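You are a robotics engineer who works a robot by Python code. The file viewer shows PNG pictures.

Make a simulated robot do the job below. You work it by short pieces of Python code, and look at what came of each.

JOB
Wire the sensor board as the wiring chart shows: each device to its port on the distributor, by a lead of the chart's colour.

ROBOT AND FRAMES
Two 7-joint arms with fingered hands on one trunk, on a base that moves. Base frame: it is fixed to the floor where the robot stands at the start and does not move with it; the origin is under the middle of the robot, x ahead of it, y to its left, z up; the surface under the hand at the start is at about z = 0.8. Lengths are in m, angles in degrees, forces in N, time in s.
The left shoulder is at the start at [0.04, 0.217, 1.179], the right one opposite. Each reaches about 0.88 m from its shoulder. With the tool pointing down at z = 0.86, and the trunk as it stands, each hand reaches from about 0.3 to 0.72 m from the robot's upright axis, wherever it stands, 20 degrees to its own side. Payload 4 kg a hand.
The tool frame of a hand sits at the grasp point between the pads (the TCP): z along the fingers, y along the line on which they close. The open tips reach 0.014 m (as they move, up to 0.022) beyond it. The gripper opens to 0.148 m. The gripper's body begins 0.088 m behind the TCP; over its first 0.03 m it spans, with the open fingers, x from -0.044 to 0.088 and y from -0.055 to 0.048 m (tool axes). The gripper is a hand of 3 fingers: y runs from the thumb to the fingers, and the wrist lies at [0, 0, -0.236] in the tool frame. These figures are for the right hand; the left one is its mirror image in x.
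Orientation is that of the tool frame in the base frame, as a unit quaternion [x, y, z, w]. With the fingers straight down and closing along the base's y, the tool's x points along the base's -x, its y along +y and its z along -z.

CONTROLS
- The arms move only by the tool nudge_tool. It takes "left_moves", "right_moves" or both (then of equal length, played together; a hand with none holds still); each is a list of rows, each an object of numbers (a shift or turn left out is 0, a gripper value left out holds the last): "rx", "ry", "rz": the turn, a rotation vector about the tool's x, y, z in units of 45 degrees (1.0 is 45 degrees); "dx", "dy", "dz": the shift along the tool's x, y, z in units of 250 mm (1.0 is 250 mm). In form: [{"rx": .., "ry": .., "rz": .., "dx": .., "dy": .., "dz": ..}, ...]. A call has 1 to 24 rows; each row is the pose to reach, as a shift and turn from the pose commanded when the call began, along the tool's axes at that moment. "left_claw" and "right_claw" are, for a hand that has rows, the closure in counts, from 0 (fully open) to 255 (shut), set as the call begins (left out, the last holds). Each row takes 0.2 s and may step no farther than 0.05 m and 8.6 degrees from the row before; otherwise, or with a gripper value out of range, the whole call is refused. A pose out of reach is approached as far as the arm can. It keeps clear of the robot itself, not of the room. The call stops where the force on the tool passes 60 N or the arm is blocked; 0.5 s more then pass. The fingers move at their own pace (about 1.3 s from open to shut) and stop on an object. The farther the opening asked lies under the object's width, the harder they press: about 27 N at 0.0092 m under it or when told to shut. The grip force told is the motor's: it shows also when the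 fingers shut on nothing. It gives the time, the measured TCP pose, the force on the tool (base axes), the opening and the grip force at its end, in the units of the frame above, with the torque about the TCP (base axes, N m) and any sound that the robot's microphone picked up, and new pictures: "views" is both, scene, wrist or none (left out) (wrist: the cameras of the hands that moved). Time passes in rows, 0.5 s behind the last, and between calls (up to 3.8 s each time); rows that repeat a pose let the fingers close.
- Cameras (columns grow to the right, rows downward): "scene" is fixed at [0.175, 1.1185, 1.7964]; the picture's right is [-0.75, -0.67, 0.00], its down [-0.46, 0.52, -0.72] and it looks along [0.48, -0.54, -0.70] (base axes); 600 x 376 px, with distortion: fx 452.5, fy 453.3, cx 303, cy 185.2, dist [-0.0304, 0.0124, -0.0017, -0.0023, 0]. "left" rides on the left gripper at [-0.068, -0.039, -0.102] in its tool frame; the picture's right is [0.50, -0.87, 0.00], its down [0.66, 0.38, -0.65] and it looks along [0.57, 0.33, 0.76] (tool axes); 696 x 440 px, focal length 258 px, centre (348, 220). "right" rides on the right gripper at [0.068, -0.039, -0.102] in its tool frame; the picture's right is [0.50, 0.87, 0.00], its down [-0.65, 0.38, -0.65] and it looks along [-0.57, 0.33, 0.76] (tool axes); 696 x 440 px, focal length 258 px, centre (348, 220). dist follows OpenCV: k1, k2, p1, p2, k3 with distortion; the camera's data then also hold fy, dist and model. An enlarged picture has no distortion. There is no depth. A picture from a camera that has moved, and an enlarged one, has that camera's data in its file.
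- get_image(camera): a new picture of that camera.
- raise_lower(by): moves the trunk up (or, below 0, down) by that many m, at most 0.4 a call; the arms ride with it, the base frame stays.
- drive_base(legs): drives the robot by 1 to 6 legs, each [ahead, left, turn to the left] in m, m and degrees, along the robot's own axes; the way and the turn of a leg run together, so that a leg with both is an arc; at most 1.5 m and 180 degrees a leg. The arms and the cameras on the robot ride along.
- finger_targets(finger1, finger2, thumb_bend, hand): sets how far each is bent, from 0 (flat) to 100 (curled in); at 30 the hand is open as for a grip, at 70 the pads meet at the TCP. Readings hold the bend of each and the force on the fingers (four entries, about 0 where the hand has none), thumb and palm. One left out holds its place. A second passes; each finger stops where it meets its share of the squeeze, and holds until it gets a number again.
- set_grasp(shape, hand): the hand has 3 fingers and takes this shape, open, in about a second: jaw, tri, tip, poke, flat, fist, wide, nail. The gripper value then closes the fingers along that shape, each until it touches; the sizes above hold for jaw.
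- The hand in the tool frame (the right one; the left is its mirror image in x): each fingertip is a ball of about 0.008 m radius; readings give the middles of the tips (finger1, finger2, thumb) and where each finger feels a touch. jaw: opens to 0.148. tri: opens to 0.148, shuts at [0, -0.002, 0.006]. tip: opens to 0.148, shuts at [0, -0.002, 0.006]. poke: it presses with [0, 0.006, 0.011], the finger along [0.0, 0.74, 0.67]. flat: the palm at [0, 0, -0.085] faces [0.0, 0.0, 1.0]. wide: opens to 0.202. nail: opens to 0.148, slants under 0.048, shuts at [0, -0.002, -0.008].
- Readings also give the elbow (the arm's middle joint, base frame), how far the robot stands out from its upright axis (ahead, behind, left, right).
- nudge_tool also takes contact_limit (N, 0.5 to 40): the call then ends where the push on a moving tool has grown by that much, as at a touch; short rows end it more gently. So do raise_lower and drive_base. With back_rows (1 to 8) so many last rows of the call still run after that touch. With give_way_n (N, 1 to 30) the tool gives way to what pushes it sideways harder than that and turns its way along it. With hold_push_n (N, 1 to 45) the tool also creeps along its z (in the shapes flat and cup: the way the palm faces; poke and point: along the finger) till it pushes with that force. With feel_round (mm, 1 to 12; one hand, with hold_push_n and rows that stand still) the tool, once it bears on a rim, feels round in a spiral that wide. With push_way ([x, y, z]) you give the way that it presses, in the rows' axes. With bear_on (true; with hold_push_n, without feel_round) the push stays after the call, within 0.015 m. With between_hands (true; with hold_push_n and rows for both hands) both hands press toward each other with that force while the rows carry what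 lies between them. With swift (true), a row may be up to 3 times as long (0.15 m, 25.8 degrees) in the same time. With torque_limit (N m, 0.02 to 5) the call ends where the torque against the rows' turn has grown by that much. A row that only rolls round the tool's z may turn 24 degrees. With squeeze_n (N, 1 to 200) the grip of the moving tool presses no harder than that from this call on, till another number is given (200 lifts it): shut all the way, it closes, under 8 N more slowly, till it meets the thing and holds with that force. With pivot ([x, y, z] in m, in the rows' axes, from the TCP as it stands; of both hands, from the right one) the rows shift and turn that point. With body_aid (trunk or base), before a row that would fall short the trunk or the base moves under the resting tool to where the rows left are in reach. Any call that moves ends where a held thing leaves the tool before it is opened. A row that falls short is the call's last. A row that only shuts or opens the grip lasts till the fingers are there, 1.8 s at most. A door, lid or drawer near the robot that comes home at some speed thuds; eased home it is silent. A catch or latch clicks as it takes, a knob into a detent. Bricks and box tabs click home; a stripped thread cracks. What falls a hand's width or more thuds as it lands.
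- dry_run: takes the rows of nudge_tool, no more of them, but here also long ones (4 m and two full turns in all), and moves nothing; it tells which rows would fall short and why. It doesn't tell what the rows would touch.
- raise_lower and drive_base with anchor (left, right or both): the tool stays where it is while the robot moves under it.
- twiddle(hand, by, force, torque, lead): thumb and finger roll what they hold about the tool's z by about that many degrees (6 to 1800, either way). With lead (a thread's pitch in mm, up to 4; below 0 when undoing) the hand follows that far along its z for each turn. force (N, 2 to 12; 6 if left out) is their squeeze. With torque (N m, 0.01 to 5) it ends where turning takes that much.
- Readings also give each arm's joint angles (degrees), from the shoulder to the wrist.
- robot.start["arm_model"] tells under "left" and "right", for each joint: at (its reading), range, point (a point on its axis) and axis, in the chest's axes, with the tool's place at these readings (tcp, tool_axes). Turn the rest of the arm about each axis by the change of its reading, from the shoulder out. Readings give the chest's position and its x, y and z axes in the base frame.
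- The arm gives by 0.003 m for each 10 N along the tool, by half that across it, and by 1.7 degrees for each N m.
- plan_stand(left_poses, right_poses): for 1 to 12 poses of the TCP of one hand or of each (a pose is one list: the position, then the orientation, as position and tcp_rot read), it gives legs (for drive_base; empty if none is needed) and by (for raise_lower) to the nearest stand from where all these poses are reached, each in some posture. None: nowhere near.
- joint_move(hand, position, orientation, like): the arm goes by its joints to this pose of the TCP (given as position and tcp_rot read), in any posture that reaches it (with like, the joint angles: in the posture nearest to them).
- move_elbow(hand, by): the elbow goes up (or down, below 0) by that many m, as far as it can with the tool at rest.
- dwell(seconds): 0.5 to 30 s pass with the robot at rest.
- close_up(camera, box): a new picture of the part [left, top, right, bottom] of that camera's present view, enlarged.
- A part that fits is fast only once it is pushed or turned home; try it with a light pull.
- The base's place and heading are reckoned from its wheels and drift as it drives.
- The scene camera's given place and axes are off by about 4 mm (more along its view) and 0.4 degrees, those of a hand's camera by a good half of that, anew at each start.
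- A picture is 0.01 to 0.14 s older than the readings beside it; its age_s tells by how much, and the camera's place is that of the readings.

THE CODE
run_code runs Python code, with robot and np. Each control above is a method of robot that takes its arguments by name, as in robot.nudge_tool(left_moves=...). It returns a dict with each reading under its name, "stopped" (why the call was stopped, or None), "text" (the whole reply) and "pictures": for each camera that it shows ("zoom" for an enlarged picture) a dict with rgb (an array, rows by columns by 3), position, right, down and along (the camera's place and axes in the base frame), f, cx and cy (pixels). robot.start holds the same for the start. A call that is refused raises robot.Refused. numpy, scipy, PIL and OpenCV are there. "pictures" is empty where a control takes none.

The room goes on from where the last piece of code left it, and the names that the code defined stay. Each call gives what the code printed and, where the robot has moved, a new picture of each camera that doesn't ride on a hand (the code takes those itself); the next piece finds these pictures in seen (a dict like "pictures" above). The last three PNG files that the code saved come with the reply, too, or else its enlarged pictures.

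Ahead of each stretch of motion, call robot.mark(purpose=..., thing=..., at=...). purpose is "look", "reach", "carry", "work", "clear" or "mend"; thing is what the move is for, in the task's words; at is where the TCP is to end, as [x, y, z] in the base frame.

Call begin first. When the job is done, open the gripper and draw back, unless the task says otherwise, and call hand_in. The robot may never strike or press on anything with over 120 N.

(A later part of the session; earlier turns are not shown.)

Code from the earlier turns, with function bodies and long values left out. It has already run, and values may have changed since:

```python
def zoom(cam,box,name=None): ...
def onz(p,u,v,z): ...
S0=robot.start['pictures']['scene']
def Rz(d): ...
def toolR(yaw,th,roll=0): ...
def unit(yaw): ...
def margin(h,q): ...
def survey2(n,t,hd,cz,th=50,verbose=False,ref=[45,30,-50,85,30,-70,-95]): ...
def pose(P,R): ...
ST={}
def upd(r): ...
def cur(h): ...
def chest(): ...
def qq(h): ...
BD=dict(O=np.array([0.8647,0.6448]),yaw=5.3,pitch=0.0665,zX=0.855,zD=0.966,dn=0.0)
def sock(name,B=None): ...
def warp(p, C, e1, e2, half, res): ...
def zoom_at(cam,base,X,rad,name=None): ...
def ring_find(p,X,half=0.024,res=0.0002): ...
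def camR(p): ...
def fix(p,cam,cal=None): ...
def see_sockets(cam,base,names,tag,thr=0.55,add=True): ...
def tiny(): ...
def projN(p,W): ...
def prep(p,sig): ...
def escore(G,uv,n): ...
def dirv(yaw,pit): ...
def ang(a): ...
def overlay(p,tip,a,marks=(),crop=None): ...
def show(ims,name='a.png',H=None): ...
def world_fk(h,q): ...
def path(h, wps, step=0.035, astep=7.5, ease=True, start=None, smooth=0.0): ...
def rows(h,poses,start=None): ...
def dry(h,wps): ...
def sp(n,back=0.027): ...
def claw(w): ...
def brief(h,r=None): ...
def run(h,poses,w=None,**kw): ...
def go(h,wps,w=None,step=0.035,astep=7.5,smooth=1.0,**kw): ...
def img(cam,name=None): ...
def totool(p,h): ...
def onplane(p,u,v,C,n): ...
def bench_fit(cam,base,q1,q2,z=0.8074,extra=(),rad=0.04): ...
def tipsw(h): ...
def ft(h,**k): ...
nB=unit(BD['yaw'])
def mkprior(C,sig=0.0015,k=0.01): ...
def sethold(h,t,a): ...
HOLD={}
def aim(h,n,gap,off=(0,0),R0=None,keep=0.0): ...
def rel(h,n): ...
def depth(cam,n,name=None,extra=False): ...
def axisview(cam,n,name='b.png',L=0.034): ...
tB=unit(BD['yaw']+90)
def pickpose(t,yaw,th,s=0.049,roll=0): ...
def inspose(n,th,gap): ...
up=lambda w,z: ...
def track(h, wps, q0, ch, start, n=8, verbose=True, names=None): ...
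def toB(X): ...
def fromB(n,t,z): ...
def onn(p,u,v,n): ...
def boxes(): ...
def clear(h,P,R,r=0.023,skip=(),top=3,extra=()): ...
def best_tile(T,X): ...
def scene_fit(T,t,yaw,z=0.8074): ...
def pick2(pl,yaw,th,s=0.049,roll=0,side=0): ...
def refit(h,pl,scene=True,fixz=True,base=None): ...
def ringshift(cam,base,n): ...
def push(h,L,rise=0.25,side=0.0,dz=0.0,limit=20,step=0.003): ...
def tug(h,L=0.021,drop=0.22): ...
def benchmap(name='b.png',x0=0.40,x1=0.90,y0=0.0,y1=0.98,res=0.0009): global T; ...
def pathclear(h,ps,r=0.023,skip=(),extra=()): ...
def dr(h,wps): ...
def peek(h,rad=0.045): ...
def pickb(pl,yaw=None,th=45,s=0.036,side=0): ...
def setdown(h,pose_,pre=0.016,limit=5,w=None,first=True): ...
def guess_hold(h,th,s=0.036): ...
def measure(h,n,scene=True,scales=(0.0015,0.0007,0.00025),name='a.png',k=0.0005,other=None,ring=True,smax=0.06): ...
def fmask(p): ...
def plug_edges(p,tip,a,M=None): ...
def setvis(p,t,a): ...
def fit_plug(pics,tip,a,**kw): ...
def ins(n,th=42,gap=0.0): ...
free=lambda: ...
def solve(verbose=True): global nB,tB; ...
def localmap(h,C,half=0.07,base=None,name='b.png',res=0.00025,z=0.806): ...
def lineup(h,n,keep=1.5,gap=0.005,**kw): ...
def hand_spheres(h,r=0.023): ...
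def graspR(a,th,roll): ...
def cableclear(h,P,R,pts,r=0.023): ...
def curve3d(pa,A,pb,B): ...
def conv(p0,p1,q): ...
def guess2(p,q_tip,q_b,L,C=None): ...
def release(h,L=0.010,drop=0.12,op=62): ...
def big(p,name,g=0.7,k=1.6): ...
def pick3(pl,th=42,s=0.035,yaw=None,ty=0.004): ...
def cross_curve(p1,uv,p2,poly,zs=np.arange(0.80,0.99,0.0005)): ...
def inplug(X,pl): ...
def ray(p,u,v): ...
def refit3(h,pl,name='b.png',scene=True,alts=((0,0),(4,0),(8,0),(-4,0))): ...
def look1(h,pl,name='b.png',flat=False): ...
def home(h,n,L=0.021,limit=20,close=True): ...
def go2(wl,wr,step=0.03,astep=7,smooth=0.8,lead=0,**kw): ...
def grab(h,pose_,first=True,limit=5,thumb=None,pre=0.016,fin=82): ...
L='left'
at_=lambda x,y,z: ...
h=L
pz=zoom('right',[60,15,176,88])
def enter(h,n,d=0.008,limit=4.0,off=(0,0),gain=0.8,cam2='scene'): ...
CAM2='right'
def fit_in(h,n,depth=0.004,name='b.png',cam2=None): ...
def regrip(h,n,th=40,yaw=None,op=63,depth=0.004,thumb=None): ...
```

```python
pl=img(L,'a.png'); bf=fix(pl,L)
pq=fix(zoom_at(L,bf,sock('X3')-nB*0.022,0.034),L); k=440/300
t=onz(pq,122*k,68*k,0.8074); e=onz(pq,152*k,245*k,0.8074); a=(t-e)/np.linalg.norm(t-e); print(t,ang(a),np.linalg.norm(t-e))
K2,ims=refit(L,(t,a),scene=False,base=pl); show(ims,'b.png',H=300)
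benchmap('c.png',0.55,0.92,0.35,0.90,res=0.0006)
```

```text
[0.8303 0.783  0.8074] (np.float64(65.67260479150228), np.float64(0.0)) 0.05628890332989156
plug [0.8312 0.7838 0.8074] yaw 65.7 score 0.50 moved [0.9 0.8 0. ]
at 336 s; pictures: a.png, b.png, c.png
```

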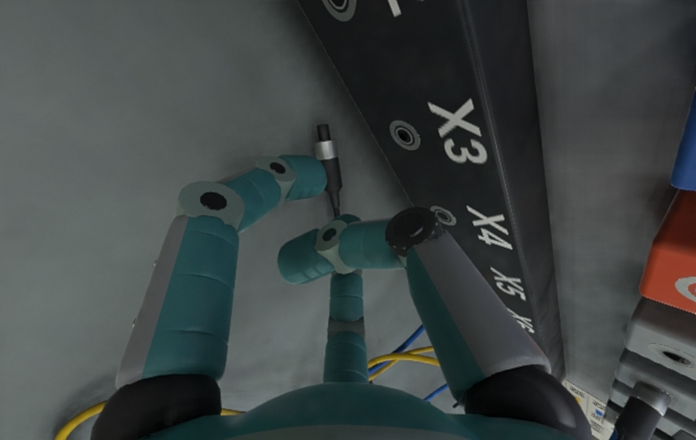

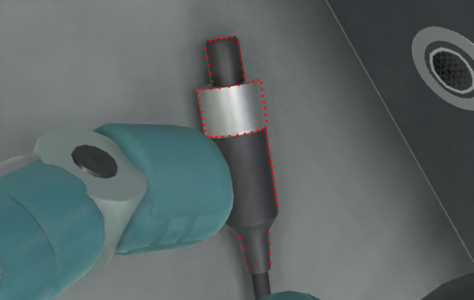

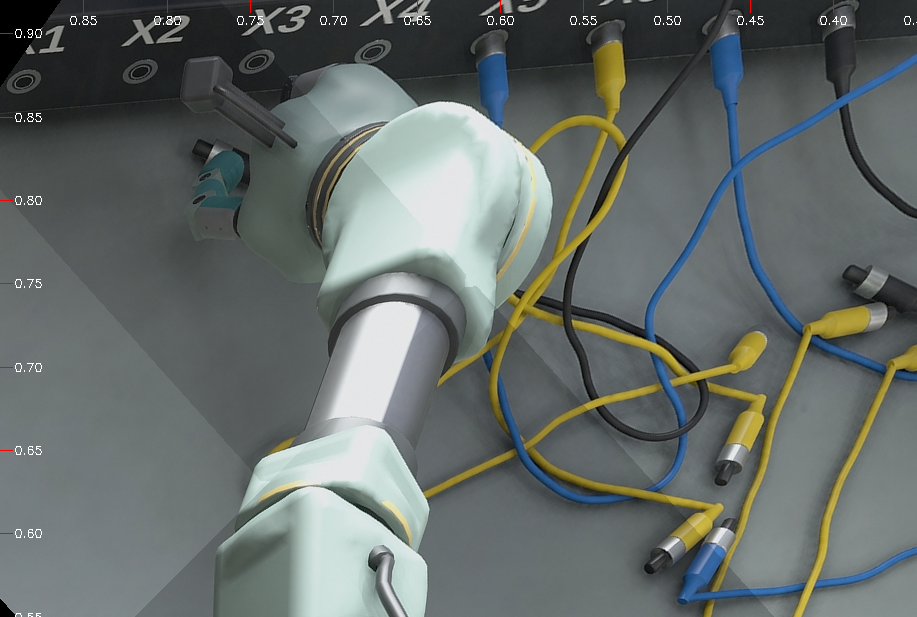

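```python
def grab(h,pose_,first=True,limit=5,thumb=None,pre=0.016,fin=86):
    r=setdown(h,pose_,limit=limit,first=first,pre=pre)
    z=tipsw(h)[:2,2]
    if z.max()>0.8115 or abs(z[0]-z[1])>0.003: print('NOT DOWN'); return False
    k=dict(thumb_bend=thumb) if thumb else {}
    ft(h,finger1=68,finger2=68,**k); t=np.array(ST[h+'_fingertips'])
    if abs(t[0,0]+t[1,0])>0.006: print('UNEVEN'); return False
    if ST[h+'_force'][2]<3.5:
        P,Rm=cur(h); run(h,[(P+[0,0,-0.003],Rm)]); print('   z',tipsw(h)[:2,2])
    ft(h,finger1=fin,finger2=fin); t=np.array(ST[h+'_fingertips'])
    return abs(t[0,0]-t[1,0])>0.02 and min(ST[h+'_finger forces'][:2])>5.5
g=pickb(K2,42,43,s=0.033); print(clear(L,*g,top=5),dr(L,[up(g,0.02),g]))
robot.mark(purpose='mend',thing='fallen black plug for port X3',at=g[0].tolist())
r=go(L,[(g[0]+[-0.008,0,0.03],g[1]),up(g,0.016)],step=0.014,astep=7)
ft(L,finger1=61,finger2=61)
K2n,ims=refit(L,K2,scene=False); show(ims,'b.png',H=300)
```

```text
every row is in reach
['f11-bench 9', 'f21-bench 9', 'th0-bench 10', 'f20-dist 17', 'th2-dist 18'] True
left t=338.3 stop: None P [0.818  0.7541 0.8334] yaw/pit 41.8 -2.2 F [0.0, 0.8, 0.2] w 0.026 grip 0.0 ff [0.0, 0.1, 0.0, 0.0, 0.0, 0.1] q [97, -6, -119, 49, -128, 70, 63] el [0.4297, 0.7209, 1.0767]
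   ! left joints allow a turn about the tool's z of: [240.0, -120.0]
left t=339.2 P [0.8182 0.754  0.8333] F [0.1, 0.5, -0.1] ff [0.0, 0.1, 0.0, 0.0, 0.1, 0.1] grip 0.0 tips [[-0.022, 0.0136, 0.0052], [0.0213, 0.0113, 0.0055], [0.0003, 0.025, -0.0279]] [61.0, 61.0, 94.0] z [0.8203 0.8215 0.8368] []
plug [0.8312 0.7843 0.8074] yaw 65.1 score 0.47 moved [0.  0.5 0. ]
at 339 s; pictures: scene, b.png
```

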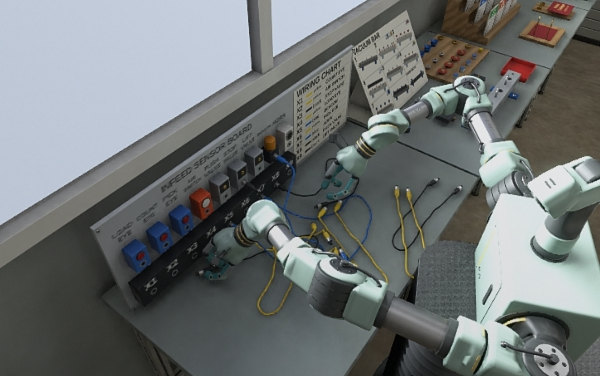

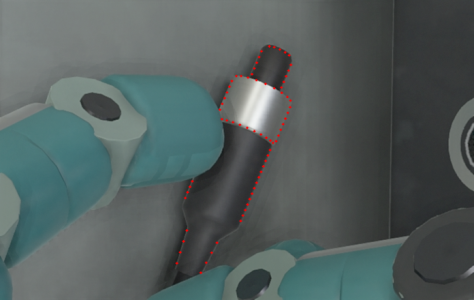

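```python
g=pickb(K2n,42,43,s=0.035); ok=grab(L,g,first=False); print(ok)
K2h,ims=refit(L,(K2n[0]+[0.006,-0.003,0],unit(53)),scene=True,fixz=False); show(ims,'b.png',H=300); sethold(L,*K2h); print(HOLD[L])
```

```text
left t=341.3 stop: stopped in row 6 (left hand): the force on the tool changed by as much as was asked; the commanded pose now lies on the row's line, as far along as the tool got P [0.819  0.7559 0.8237] yaw/pit 42.2 -1.8 F [0.5, 0.9, 6.9] w 0.0257 grip 3.0 ff [3.8, 2.7, 0.1, 0.0, 0.1, 0.0] q [96, -7, -119, 47, -129, 69, 64] el [0.4349, 0.7202, 1.0682]
   ! left_touch: [[-0.017, 0.0183, 0.0146], [0.0166, 0.0182, 0.0154], -]
   ! left joints allow a turn about the tool's z of: [240.0, -120.0]
   ! stopped in row 6 (left hand): the force on the tool changed by as much as was asked; the commanded pose now lies on the row's line, as far along as the tool got
   err [1.2 2.2 5.5] [[-0.0196, 0.0159, 0.0061], [0.0209, 0.0138, 0.0073], [0.0003, 0.025, -0.0279]] [0.8083 0.809  0.8269]
left t=342.6 P [0.8184 0.754  0.82  ] F [0.0, -0.1, 0.3] ff [2.1, 2.3, 0.1, 0.0, 0.1, 0.0] grip 1.8 tips [[-0.0149, 0.0019, 0.0096], [0.0141, 0.0022, 0.0086], [0.0003, 0.025, -0.0279]] [65.0, 66.0, 94.0] z [0.8116 0.8123 0.8233] ['left_touch: [[-0.0082, 0.0007, 0.0106], [0.0063, 0.0033, 0.0086], -]']
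left t=343.6 stop: None P [0.8171 0.754  0.8164] yaw/pit 42.2 -1.8 F [-0.2, 0.3, 1.9] w 0.0326 grip 2.9 ff [2.8, 2.6, 0.0, 0.0, 0.1, 0.0] q [95, -6, -120, 48, -130, 69, 65] el [0.4352, 0.7193, 1.0657]
   ! left_touch: [[-0.0079, -0.0008, 0.0114], [0.0081, 0.0014, 0.0093], -]
   ! left joints allow a turn about the tool's z of: [240.0, -120.0]
   z [0.8094 0.8093]
left t=344.6 P [0.817  0.7541 0.8162] F [-0.4, 1.1, 2.6] ff [5.4, 5.4, 0.0, 0.1, 0.1, 0.0] grip 5.3 tips [[-0.0137, 0.0008, 0.009], [0.0125, 0.0015, 0.0077], [-0.0001, 0.0248, -0.0272]] [66.0, 67.0, 95.0] z [0.809  0.8096 0.8191] ['left_touch: [[-0.0082, 0.001, 0.01], [0.0069, 0.0021, 0.0092], -]']
False
plug [0.8415 0.7834 0.8093] yaw 49.7 score 0.83 moved [4.3 2.1 1.9]
(array([-0.0051, -0.0229,  0.0309]), array([-0.1277, -0.7236,  0.6783]))
at 345 s; pictures: scene, b.png
```

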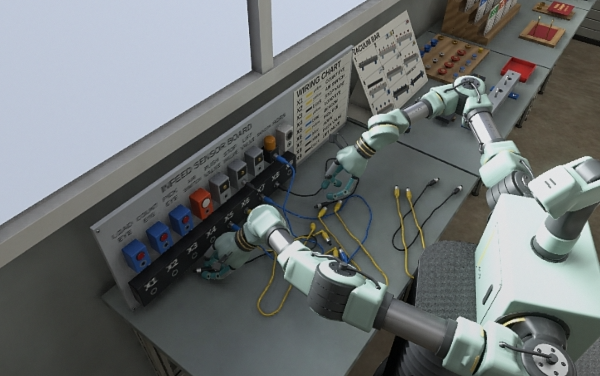

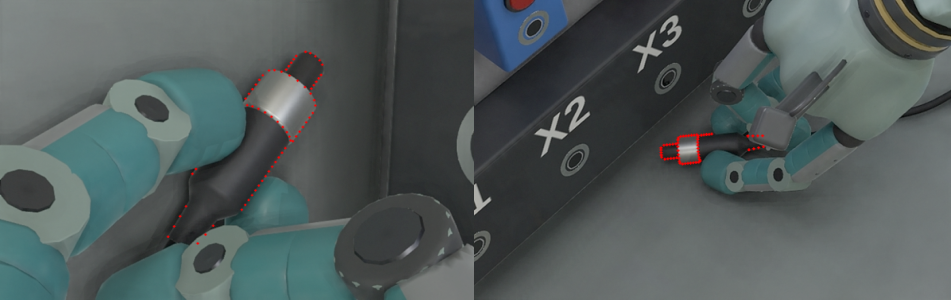

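```python
ft(L,finger1=96,finger2=96)
P,Rm=cur(h); fin=aim(h,'X3',0.012,R0=toolR(BD['yaw'],42))
robot.mark(purpose='carry',thing='black plug to port X3, drawing slack in its lead',at=fin[0].tolist())
wps=[(P+[-0.018,0.008,0.012],Rm),(np.array([0.785,0.795,0.85]),toolR(50,45)),(np.array([0.785,0.835,0.868]),toolR(45,46)),(np.array([0.782,0.795,0.872]),toolR(18,43)),fin]
ps=path(h,wps,0.02,7,smooth=0.6); print(len(ps),pathclear(h,ps,r=0.013))
nose=np.array([toB(p+R_@HOLD[h][0]) for p,R_ in ps]); print(np.round(nose[:,[0,2]],3).tolist())
if dr(h,wps) and min(ST[h+'_finger forces'][:2])>5:
    r=go(h,wps,step=0.02,astep=7,smooth=0.6)
    measure(h,'X3',scene=False,other='right',name='a.png')
    big(zoom('right',[40,10,340,200]),'b.png',k=1.2)
```

```text
left t=345.4 P [0.8186 0.7537 0.816 ] F [0.2, 0.3, 0.5] ff [7.2, 7.1, 0.1, 0.0, 0.1, 0.1] grip 7.4 tips [[-0.014, 0.0003, 0.0078], [0.012, 0.0015, 0.0069], [-0.0001, 0.0248, -0.0272]] [66.0, 67.0, 94.0] z [0.81   0.81   0.8189] ['left_touch: [[-0.0089, 0.0013, 0.0083], [0.0071, 0.0016, 0.0075], -]']
14 [('th0-bench', 14), ('f11-bench', 14), ('f20-dist', 36), ('f10-dist', 40)]
[[-0.006, 0.815], [-0.017, 0.825], [-0.025, 0.835], [-0.03, 0.845], [-0.029, 0.853], [-0.027, 0.86], [-0.024, 0.863], [-0.023, 0.864], [-0.022, 0.864], [-0.022, 0.865], [-0.02, 0.864], [-0.016, 0.863], [-0.013, 0.861], [-0.012, 0.86]]
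every row is in reach
left t=349.0 stop: None P [0.7903 0.7641 0.8686] yaw/pit -2.6 -1.8 F [0.1, 0.2, -0.2] w 0.0298 grip 6.6 ff [6.6, 7.1, 0.0, 0.1, 0.0, 0.0] q [100, 17, -110, 70, -110, 44, 22] el [0.3617, 0.8458, 1.0974]
   ! left_touch: [[-0.0077, 0.0026, 0.009], [0.0063, 0.0032, 0.0069], -]
   ! left joints allow a turn about the tool's z of: [190.0, -190.0]
cam shift [-0.3 -0.  -0.2] was [-14.    0.7   1.6  -0.1   0.2] now (n,t,z,yaw,pitch) [-14.7  -0.9  -0.2   0.3   6.6] score 0.68 s 33.1 pinch off [-0.5  2.   4.5] th 36
at 352 s; pictures: scene, a.png, b.png
```

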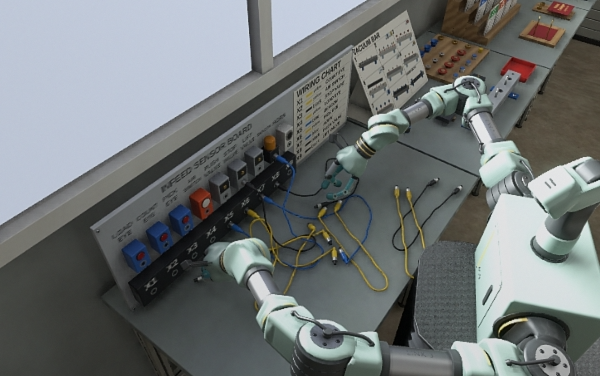

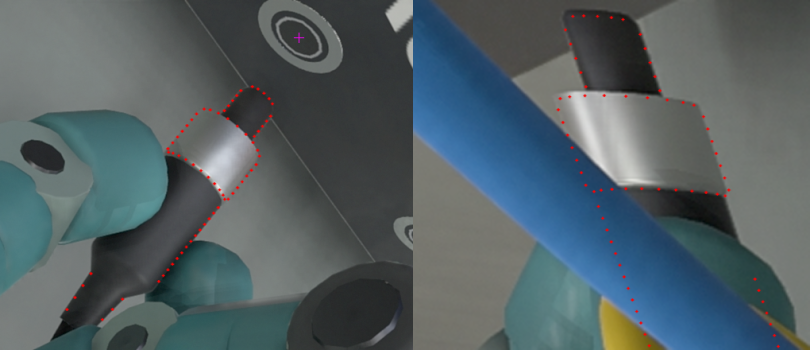

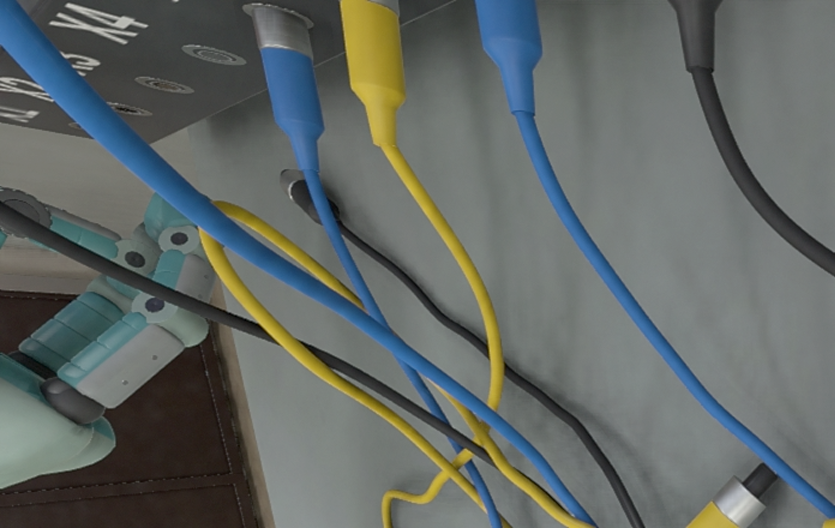

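```python
r=upd(robot.dwell(seconds=0.5)); print(ST['left_fingertips'],ST['left_bend'],ST['left_finger forces'],[l for l in r['text'].split('\n') if l.split(':')[0] not in robot.start])
pl=img(L,'a.png'); benchmap('b.png',0.55,0.92,0.35,0.90,res=0.0006)
```

```text
[[-0.0064, 0.0022, 0.0061], [0.006, 0.0018, 0.005], [0.0002, 0.025, -0.0312]] [71.0, 71.0, 97.0] [0.0, 0.1, 0.0, 0.1, 0.0, 0.1] ['left_mean force: [0.3, -0.09, 0.12]', 'right_mean force: [-0.54, -0.07, 0.02]']
at 353 s; pictures: scene, a.png, b.png
```

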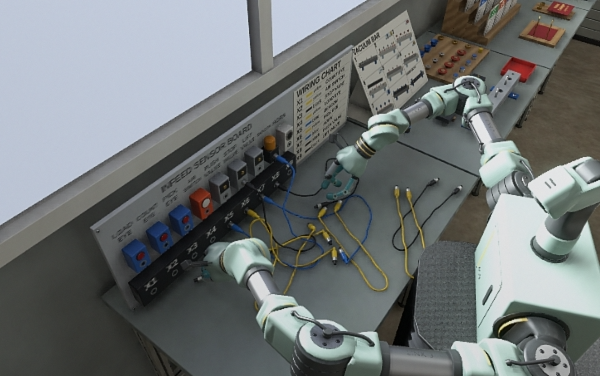

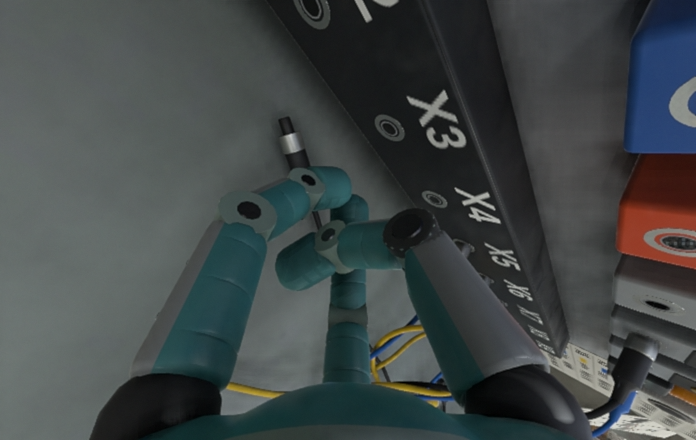

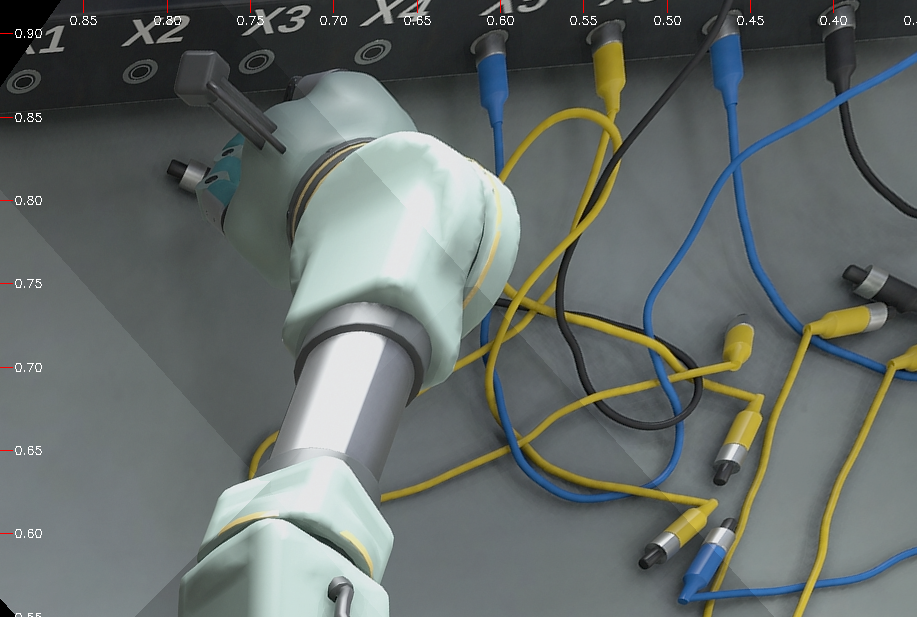

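```python
K2,im=bench_fit(L,pl,(284,118),(318,215)); 
g=pickb(K2,50,42,s=0.034); print(clear(L,*g,top=4))
robot.mark(purpose='mend',thing='fallen black plug for port X3',at=g[0].tolist())
r=go(L,[(np.array([0.768,0.755,0.872]),g[1])],step=0.014,astep=7.5)
r=upd(robot.set_grasp(shape='jaw',hand='left')); print(ST['clock'],ST['left_fingertips'],ST['left_bend'])
ft(L,finger1=61,finger2=61,thumb_bend=90)
show([im],'b.png',H=280)
```

```text
[0.8176 0.8009 0.8074] [66.8  0. ] 0.4
['f11-bench 9', 'f21-bench 9', 'th0-bench 11', 'f20-dist 23']
left t=355.3 stop: None P [0.7687 0.7536 0.8713] yaw/pit 50.1 -3.1 F [-0.9, 0.1, -0.2] w 0.0278 grip 0.0 ff [0.1, 0.0, 0.0, 0.0, 0.1, 0.1] q [106, -2, -121, 64, -128, 81, 73] el [0.4187, 0.739, 1.131]
   ! left joints allow a turn about the tool's z of: [250.0, -120.0]
356.2 [[-0.0695, 0.0399, 0.007], [0.0695, 0.0405, 0.0066], [0.0, -0.0769, 0.0073]] [31.0, 31.0, 32.0]
left t=357.6 P [0.7688 0.7536 0.8713] F [0.5, 0.2, -0.1] ff [0.1, 0.1, 0.0, 0.1, 0.0, 0.0] grip 0.1 tips [[-0.0219, 0.0125, 0.007], [0.0217, 0.0123, 0.0071], [-0.0009, 0.016, -0.015]] [60.0, 60.0, 86.0] z [0.8577 0.8579 0.8718] []
at 358 s; pictures: scene, b.png
```

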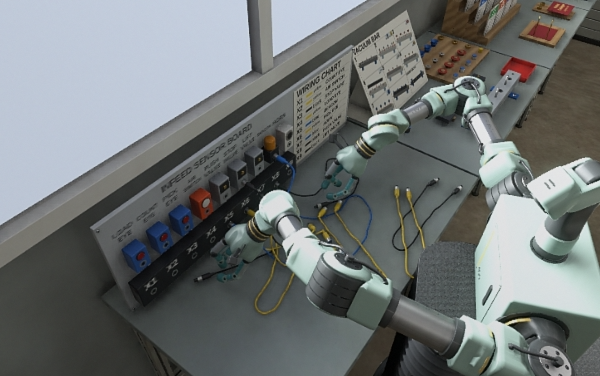

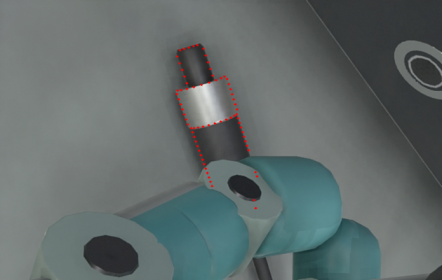

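```python
K2,ims=refit(L,K2,scene=True)
g=pickb(K2,54,42,s=0.034); print(clear(L,*g,top=4))
r=go(L,[up(g,0.014)],step=0.014)
K2n,ims=refit(L,K2,scene=True)
def grab(h,pose_,first=True,limit=5,thumb=None,pre=0.016,fin=79,press=False):
    r=setdown(h,pose_,limit=limit,first=first,pre=pre)
    z=tipsw(h)[:2,2]
    if z.max()>0.8115 or abs(z[0]-z[1])>0.003: print('NOT DOWN'); return False
    if ST[h+'_force'][2]<2.5:
        P,Rm=cur(h); run(h,[(P+[0,0,-0.002],Rm)])
    k=dict(thumb_bend=thumb) if thumb else {}
    ft(h,finger1=69,finger2=69,**k); t=np.array(ST[h+'_fingertips'])
    if abs(t[0,0]+t[1,0])>0.006: print('UNEVEN'); return False
    if press and ST[h+'_force'][2]<2:
        P,Rm=cur(h); run(h,[(P+[0,0,-0.002],Rm)]); print('   z',tipsw(h)[:2,2])
    ft(h,finger1=fin,finger2=fin); t=np.array(ST[h+'_fingertips'])
    return abs(t[0,0]-t[1,0])>0.02 and min(ST[h+'_finger forces'][:2])>5
if np.linalg.norm(K2n[0]-K2[0])<0.004:
    g=pickb(K2n,54,42,s=0.034); ok=grab(L,g,first=False); print(ok)
    K2h,ims=refit(L,(K2n[0]+[0.003,-0.001,0.001],unit(60)),scene=True,fixz=False); show(ims,'b.png',H=300); sethold(L,*K2h); print(HOLD[L])
```

```text
plug [0.8183 0.7998 0.8074] yaw 66.3 score 0.86 moved [ 0.7 -1.1  0. ]
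['f11-bench 9', 'f21-bench 9', 'th0-bench 11', 'f21-dist 21']
left t=359.5 stop: None P [0.8074 0.7705 0.8344] yaw/pit 54.1 -3.0 F [-0.2, 0.1, 0.5] w 0.0221 grip 0.0 ff [0.0, 0.1, 0.0, 0.0, 0.0, 0.0] q [96, -11, -122, 39, -126, 78, 64] el [0.4386, 0.6907, 1.0701]
   ! left joints allow a turn about the tool's z of: [230.0, -120.0]
plug [0.8179 0.8001 0.8074] yaw 66.0 score 0.90 moved [-0.4  0.3  0. ]
left t=361.4 stop: stopped in row 6 (left hand): the force on the tool changed by as much as was asked; the commanded pose now lies on the row's line, as far along as the tool got P [0.8059 0.7713 0.8224] yaw/pit 54.2 -2.6 F [1.8, 0.5, 7.7] w 0.0207 grip 3.9 ff [3.8, 3.5, 0.1, 0.1, 0.1, 0.0] q [95, -10, -122, 40, -127, 77, 66] el [0.4407, 0.694, 1.0634]
   ! left_touch: [[-0.0174, 0.0169, 0.0156], [0.016, 0.0184, 0.0145], -]
   ! left joints allow a turn about the tool's z of: [240.0, -120.0]
   ! stopped in row 6 (left hand): the force on the tool changed by as much as was asked; the commanded pose now lies on the row's line, as far along as the tool got
   err [0.7 0.7 4.2] [[-0.0213, 0.0145, 0.007], [0.0201, 0.014, 0.0056], [0.0001, 0.0207, -0.0213]] [0.8075 0.8088 0.8242]
left t=362.3 P [0.8039 0.769  0.8204] F [-0.8, -0.6, 3.4] ff [2.1, 1.3, 0.0, 0.0, 0.1, 0.0] grip 1.9 tips [[-0.0172, 0.0056, 0.0089], [0.0176, 0.0054, 0.0085], [0.0001, 0.0207, -0.0213]] [63.0, 63.0, 90.0] z [0.8101 0.8104 0.8224] ['left_touch: [[-0.0147, 0.0101, 0.0197], [0.0134, 0.0105, 0.0188], -]']
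left t=363.5 P [0.8048 0.7708 0.821 ] F [0.2, 0.4, 0.1] ff [5.9, 6.3, 0.0, 0.1, 0.1, 0.1] grip 6.1 tips [[-0.0132, 0.0029, 0.0063], [0.0127, 0.0027, 0.0076], [0.0001, 0.0207, -0.0213]] [67.0, 66.0, 91.0] z [0.8144 0.8135 0.823 ] ['left_touch: [[-0.0082, 0.0039, 0.009], [0.0079, 0.0053, 0.0078], -]']
True
plug [0.8229 0.7991 0.808 ] yaw 62.0 score 0.75 moved [ 2.1 -0.  -0.4]
(array([-0.0019, -0.0163,  0.0321]), array([-0.1365, -0.7364,  0.6627]))
at 363 s; pictures: scene, b.png
```

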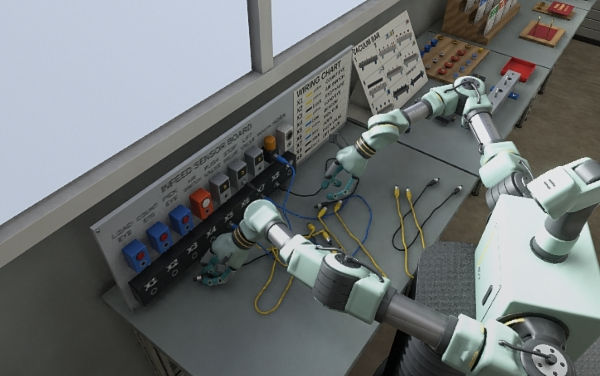

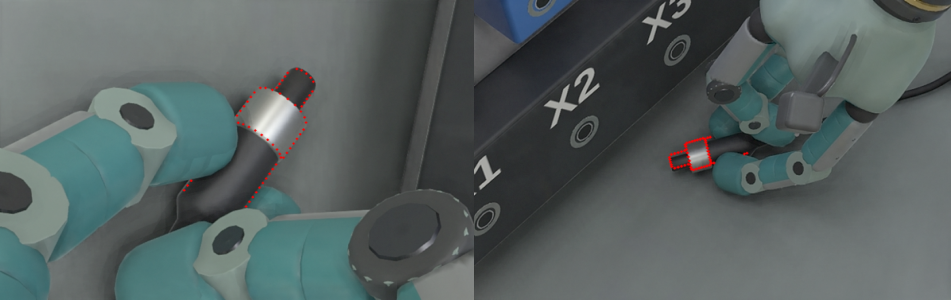

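```python
P,Rm=cur(L)
r=go(L,[(P+[0,0,-0.008],Rm)],step=0.003,contact_limit=8); print(ST['left_fingertips'],tipsw(L)[:2,2])
def offs(h):
    tp=np.array(ST[h+'_fingertips']); t,a=HOLD[h]; d=(tp[0]+tp[1])/2-t; o=d-(d@a)*a; print('   s %.1f tips above axis %.1f'%(-d@a*1000,1000*(cur(h)[1]@o)[2]))
K2h,ims=refit(L,K2h,scene=True,fixz=False); show(ims,'b.png',H=300); sethold(L,*K2h); offs(L)
```

```text
left t=364.7 stop: None P [0.803  0.7705 0.8151] yaw/pit 54.0 -2.8 F [-1.0, -1.4, 6.0] w 0.0215 grip 8.9 ff [7.8, 9.4, 0.0, 0.1, 0.0, 0.0] q [95, -10, -122, 40, -127, 77, 66] el [0.4387, 0.6989, 1.0566]
   ! left_touch: [[-0.0079, 0.0014, 0.0083], [0.0084, 0.0022, 0.0093], -]
   ! left joints allow a turn about the tool's z of: [240.0, -120.0]
[[-0.0125, 0.002, 0.0076], [0.0129, 0.0019, 0.0077], [0.0001, 0.0207, -0.0213]] [0.8082 0.8081]
plug [0.8193 0.8009 0.8116] yaw 61.0 score 0.74 moved [-3.7  1.8  3.6]
   s 30.8 tips above axis -3.5
at 365 s; pictures: scene, b.png
```

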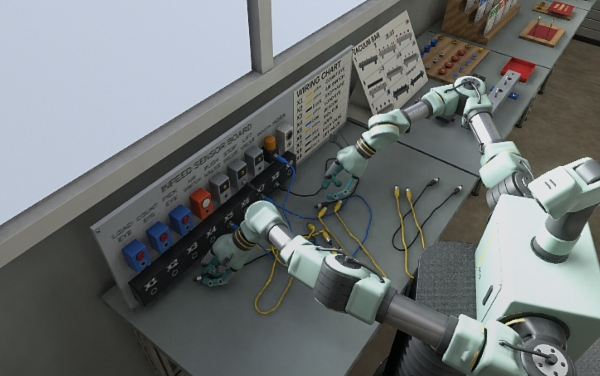

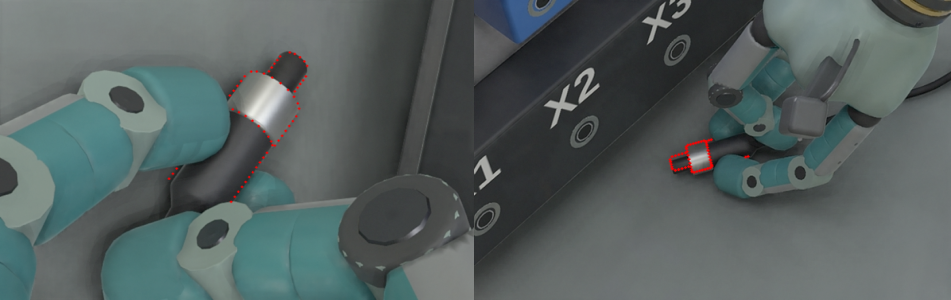

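```python
K2h,ims=refit(L,(np.array([0.823,0.799,0.8074]),unit(61)),scene=False); sethold(L,*K2h); offs(L)
P,Rm=cur(h); fin=aim(h,'X3',0.010,R0=toolR(BD['yaw'],40))
robot.mark(purpose='carry',thing='black plug to port X3',at=fin[0].tolist())
wps=[(P+[-0.006,0.008,0.018],Rm),(np.array([0.788,0.785,0.858]),toolR(30,42)),fin]
ps=path(h,wps,0.014,7,smooth=0.6); print(len(ps),pathclear(h,ps,r=0.013),np.round([toB(p+R_@HOLD[h][0])[0] for p,R_ in ps],3))
r=go(h,wps,step=0.014,astep=7,smooth=0.6)
measure(h,'X3',scene=False,other='right',name='a.png'); offs(L)
show([axisview(h,'X3',None),axisview('right','X3',None)],'b.png',H=230)
```

```text
plug [0.8223 0.8018 0.8074] yaw 63.7 score 0.45 moved [-0.7  2.8  0. ]
   s 33.0 tips above axis 0.7
11 [('th0-bench', 15), ('f21-bench', 15), ('f20-dist', 31), ('f10-dist', 37)] [-0.019 -0.022 -0.021 -0.021 -0.02  -0.019 -0.016 -0.014 -0.012 -0.01  -0.01 ]
left t=367.7 stop: None P [0.7976 0.7687 0.8648] yaw/pit -4.9 -2.7 F [-0.4, -0.4, -0.7] w 0.0197 grip 6.2 ff [5.6, 6.4, 0.1, 0.0, 0.1, 0.0] q [98, 17, -107, 66, -104, 45, 11] el [0.3639, 0.846, 1.0845]
   ! left_touch: [[-0.0065, 0.0045, 0.0092], [0.0082, 0.0036, 0.0084], -]
   ! left joints allow a turn about the tool's z of: [180.0, -190.0]
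cam shift [ 0.4  0.8 -0.2] was [-7.9  1.  -3.1 -0.  -0.1] now (n,t,z,yaw,pitch) [-11.8   4.2  -5.3   4.4   4.1] score 0.62 s 29.7 pinch off [-0.3  1.8  2.8] th 37
   s 29.6 tips above axis 4.2
at 368 s; pictures: scene, a.png, b.png
```

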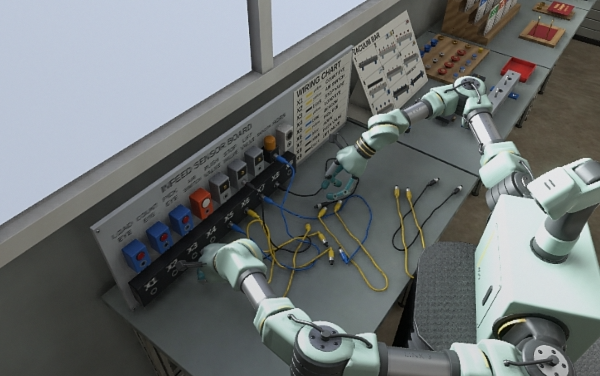

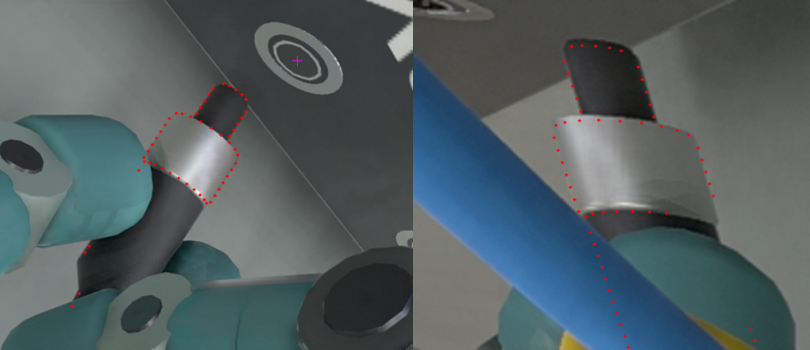

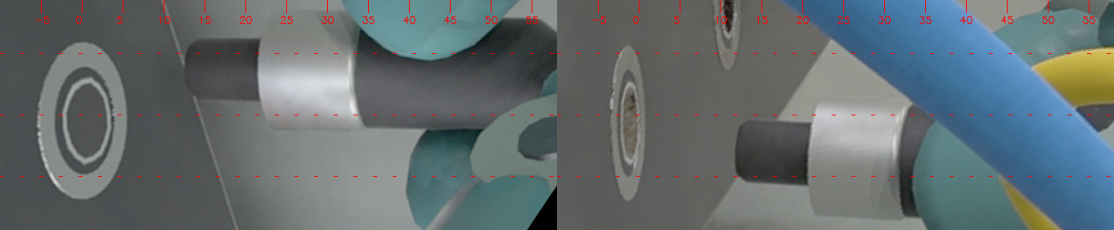

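```python
r=go(h,[aim(h,'X3',0.0035,keep=1.0,off=(0,-0.0005))],step=0.008,astep=5)
measure(h,'X3',scene=False,other='right',name='a.png'); offs(L)
show([axisview(h,'X3',None),axisview('right','X3',None)],'b.png',H=230)
```

```text
left t=368.9 stop: None P [0.8068 0.7673 0.869 ] yaw/pit -8.4 -5.9 F [-0.1, -1.1, 0.2] w 0.0196 grip 6.7 ff [5.8, 6.4, 0.1, 0.0, 0.0, 0.0] q [97, 13, -105, 56, -94, 52, -6] el [0.3805, 0.827, 1.0819]
   ! left_touch: [[-0.0071, 0.0054, 0.0086], [0.0083, 0.0047, 0.0076], -]
   ! left joints allow a turn about the tool's z of: [160.0, -180.0]
cam shift [-0.2 -0.  -0.1] was [-3.4  0.2 -2.9  0.8  0.9] now (n,t,z,yaw,pitch) [-2.9  1.  -0.7  2.6  1.2] score 0.67 s 31.0 pinch off [-0.1  1.8  0.8] th 36
   s 30.8 tips above axis 2.2
at 369 s; pictures: scene, a.png, b.png
```

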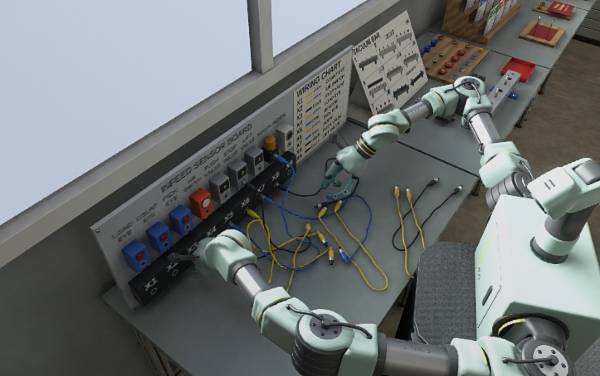

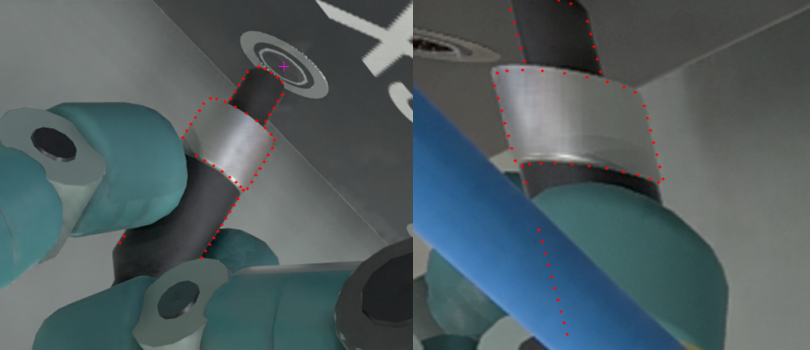

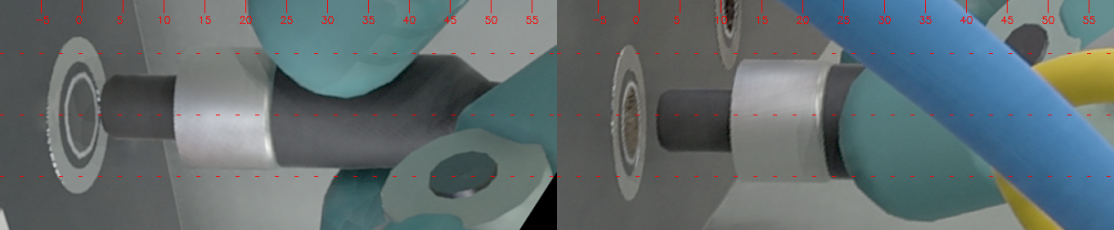

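```python
robot.mark(purpose='work',thing='push the black plug into port X3',at=(cur(h)[0]+nB*0.012).tolist())
r=enter(h,'X3',gain=0,off=(-0.0012,0.0),cam2='right',limit=3.5)
t,a=fit_in(h,'X3')
```

```text
left t=370.8 stop: stopped in row 4 (left hand): the force on the tool changed by as much as was asked; the commanded pose now lies on the row's line, as far along as the tool got P [0.8151 0.7672 0.8701] yaw/pit -8.4 -6.3 F [-0.6, -0.3, 0.1] w 0.0193 grip 5.8 ff [5.6, 6.3, 0.0, 0.0, 0.0, 0.0] q [96, 11, -104, 52, -93, 52, -9] el [0.3865, 0.8187, 1.082]
   ! left_touch: [[-0.0058, 0.0068, 0.0091], [0.0071, 0.0042, 0.0078], -]
   ! left joints allow a turn about the tool's z of: [160.0, -180.0]
   ! stopped in row 4 (left hand): the force on the tool changed by as much as was asked; the commanded pose now lies on the row's line, as far along as the tool got
   rel [5.3 0.3 0.3 2.7 0.9] F [-0.6 -0.2  0.1]
X3 nose [ 4.2 -0.7 -0.3] yaw,pitch [2. 5.] boot [-45.6  -2.5  -4.6] score 0.69
at 371 s; pictures: scene, a.png, b.png
```

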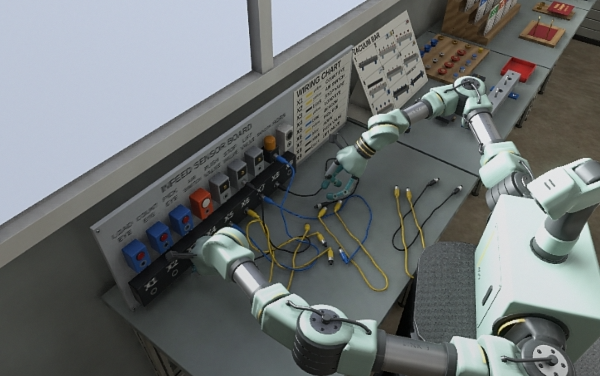

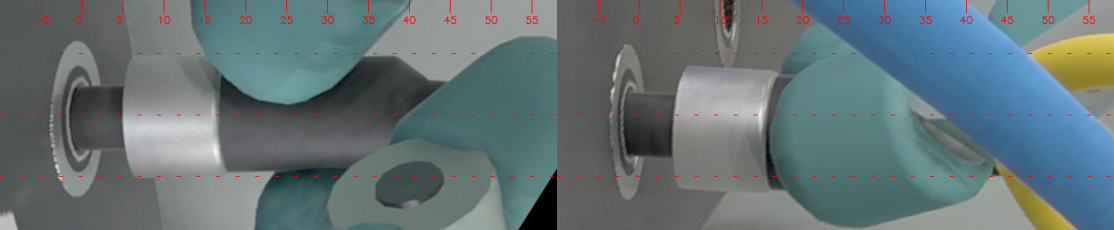

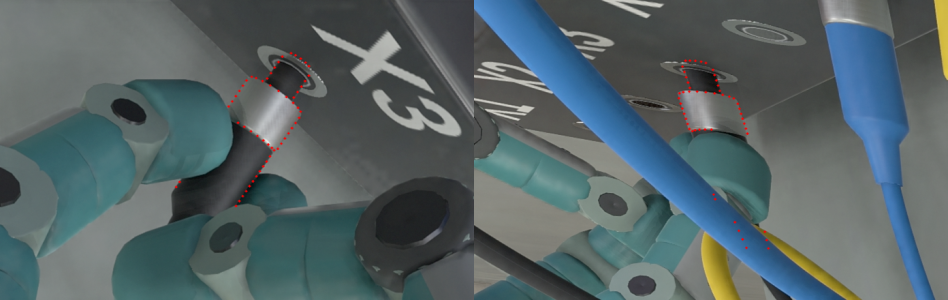

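```python
r=push(h,0.0065,rise=0.15,side=0.001,limit=6.0)
show([axisview(h,'X3',None),axisview('right','X3',None)],'a.png',H=230)
```

```text
left t=371.9 stop: None P [0.8182 0.7686 0.8723] yaw/pit -8.4 -6.3 F [-4.5, -1.6, 0.6] w 0.0182 grip 6.3 ff [6.1, 6.8, 0.0, 0.0, 0.0, 0.1] q [96, 10, -103, 49, -92, 54, -11] el [0.392, 0.8115, 1.0789]
   ! left_touch: [[-0.0061, 0.0071, 0.0094], [0.0082, 0.0052, 0.0078], -]
   ! left joints allow a turn about the tool's z of: [160.0, -180.0]
   F(n,t,z) [-4.6 -1.2  0.6] [[-0.0112, 0.0067, 0.0072], [0.0141, 0.003, 0.0082]]
at 372 s; pictures: scene, a.png
```

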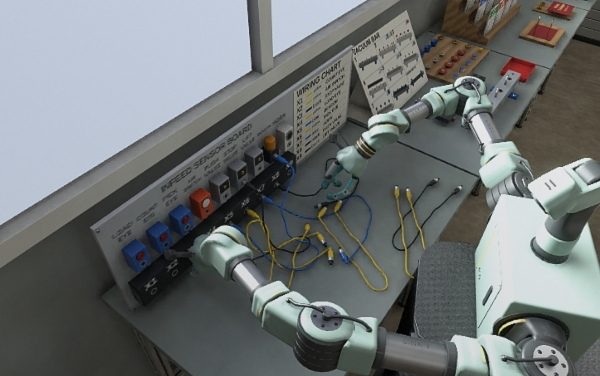

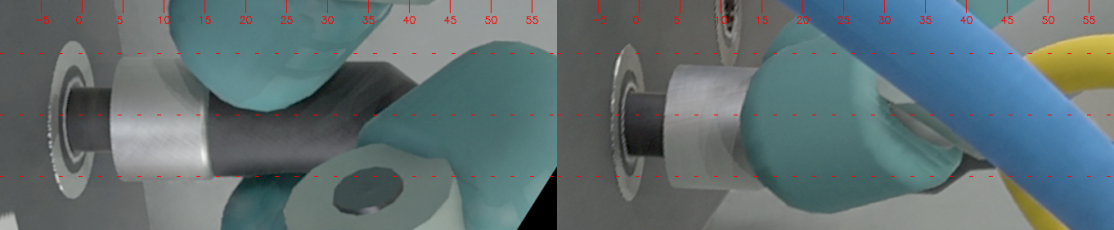

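```python
def regrip(h,n,th=40,yaw=None,op=63,depth=0.004,thumb=None,maxtilt=10):
    ft(h,finger1=op,finger2=op,**(dict(thumb_bend=thumb) if thumb else {}))
    t,a=fit_in(h,n,depth=depth,name='a.png'); B=Rz(-BD['yaw']); d=(B@(t-sock(n)))[0]; b=-0.05*B@a
    if not(0.002<d<0.008) or np.degrees(np.arccos(a@nB))>maxtilt: print('CHECK'); return None
    side=np.clip(b[1],-0.004,0.004)*0.7; dz=np.clip(b[2],-0.008,-0.002)*0.75-0.0008
    Rm=toolR(BD['yaw'] if yaw is None else yaw,th); tp=np.array(ST[h+'_fingertips']); cx=(tp[0,0]+tp[1,0])/2
    Pn=sock(n)-nB*(0.0490-np.clip(d,0.003,0.0055))+tB*side+[0,0,dz]-Rm@np.array([cx/2,0.002,0.006])
    r=go(h,[(Pn,Rm)],step=0.012,astep=6)
    print('   tips(n,t,z)',np.round(1000*(tipsw(h)[:2]-sock(n))@Rz(BD['yaw']),1).tolist())
    return fit_in(h,n,depth=depth)
o=regrip(h,'X3',yaw=3,depth=0.005,thumb=94)
```

```text
left t=373.5 P [0.821  0.767  0.8713] F [0.4, -0.7, 0.9] ff [0.0, 1.0, 0.0, 0.0, 0.0, 0.0] grip 0.7 tips [[-0.0188, 0.0117, 0.0052], [0.017, 0.0117, 0.0057], [0.0003, 0.0249, -0.028]] [63.0, 63.0, 96.0] z [0.8596 0.8598 0.8775] ['left_touch: [-, [0.0112, 0.0133, 0.0069], -]']
X3 nose [ 4.5 -0.4 -0.1] yaw,pitch [3.  9.1] boot [-44.8  -2.9  -7.9] score 0.69
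left t=375.3 stop: None P [0.7966 0.763  0.8602] yaw/pit 3.0 -5.0 F [0.5, 0.3, 0.7] w 0.0258 grip 0.1 ff [0.1, 0.0, 0.1, 0.0, 0.0, 0.0] q [100, 13, -112, 66, -109, 48, 25] el [0.3761, 0.8298, 1.1014]
   ! left joints allow a turn about the tool's z of: [200.0, -180.0]
   tips(n,t,z) [[-51.0, 17.9, -11.5], [-50.3, -18.7, -11.3]]
X3 nose [ 4.9 -0.  -1. ] yaw,pitch [5.4 6.6] boot [-44.5  -4.7  -6.7] score 1.01
at 375 s; pictures: scene, a.png, b.png
```

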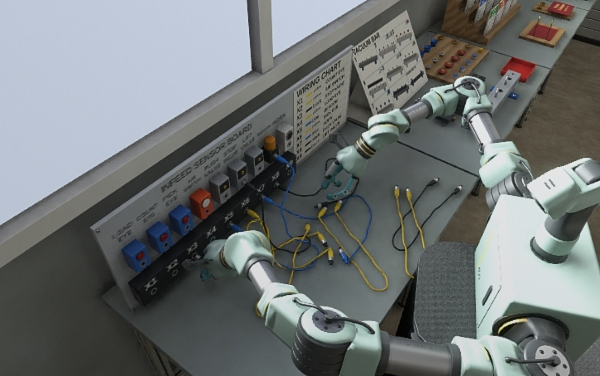

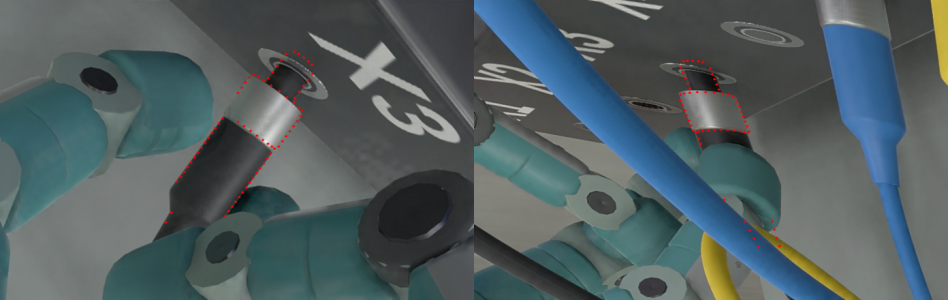

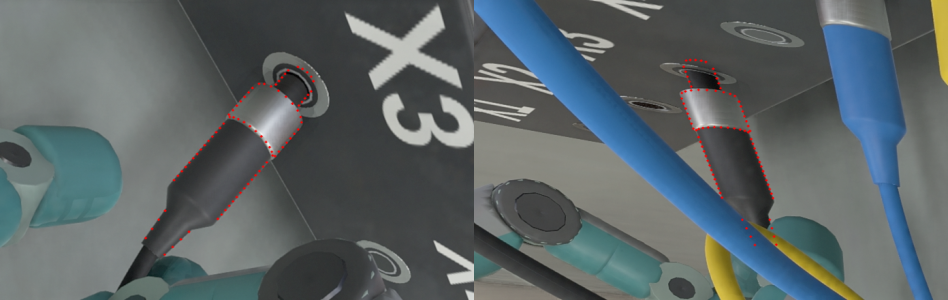

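```python
def home(h,n,L=0.022,limit=20,close=True):
    if close: ft(h,finger1=80,finger2=80)
    T_=1000*(tipsw(h)[:2]-sock(n))@Rz(BD['yaw']); print('   tips',np.round(T_,1).tolist())
    t,a=fit_in(h,n,depth=0.0045); B=Rz(-BD['yaw']); b=-50*B@a; d=1000*(B@(t-sock(n)))[0]
    c=T_.mean(0); gap=abs(T_[0,1]-T_[1,1])
    ok=2.3<d<11.5 and abs(b[1])<4.5 and abs(b[2])<5.5 and abs(c[2]-b[2])<4.5 and 13<gap<26 and min(ST[h+'_finger forces'][:2])>4
    if not ok: print('CHECK FIRST',d,b,c,gap); return None
    r=push(h,L,rise=0.2,side=-0.7*b[1]/1000,dz=-0.7*b[2]/1000,limit=limit)
    show([axisview(h,n,None),axisview(CAM2,n,None)],'a.png',H=230); return r
r=home(h,'X3')
```

```text
left t=376.6 P [0.7963 0.7635 0.8597] F [-1.1, 0.7, -1.4] ff [0.0, 0.0, 0.0, 0.0, 0.0, 0.0] grip 0.0 tips [[-0.004, -0.0021, -0.0025], [0.0043, 0.001, -0.0029], [0.0009, 0.0252, -0.0313]] [74.0, 74.0, 97.0] z [0.863  0.8613 0.8675] []
   tips [[-46.1, 3.4, 2.8], [-49.0, -4.8, 1.1]]
X3 nose [ 4.6  0.2 -1.2] yaw,pitch [  5.9 -10.5] boot [-44.3  -4.9   7.9] score 0.86
CHECK FIRST 4.611922185624115 [-48.8995  -5.086    9.1086] [-47.5764  -0.7044   1.9194] 8.21092059385889
at 377 s; pictures: scene, b.png
```

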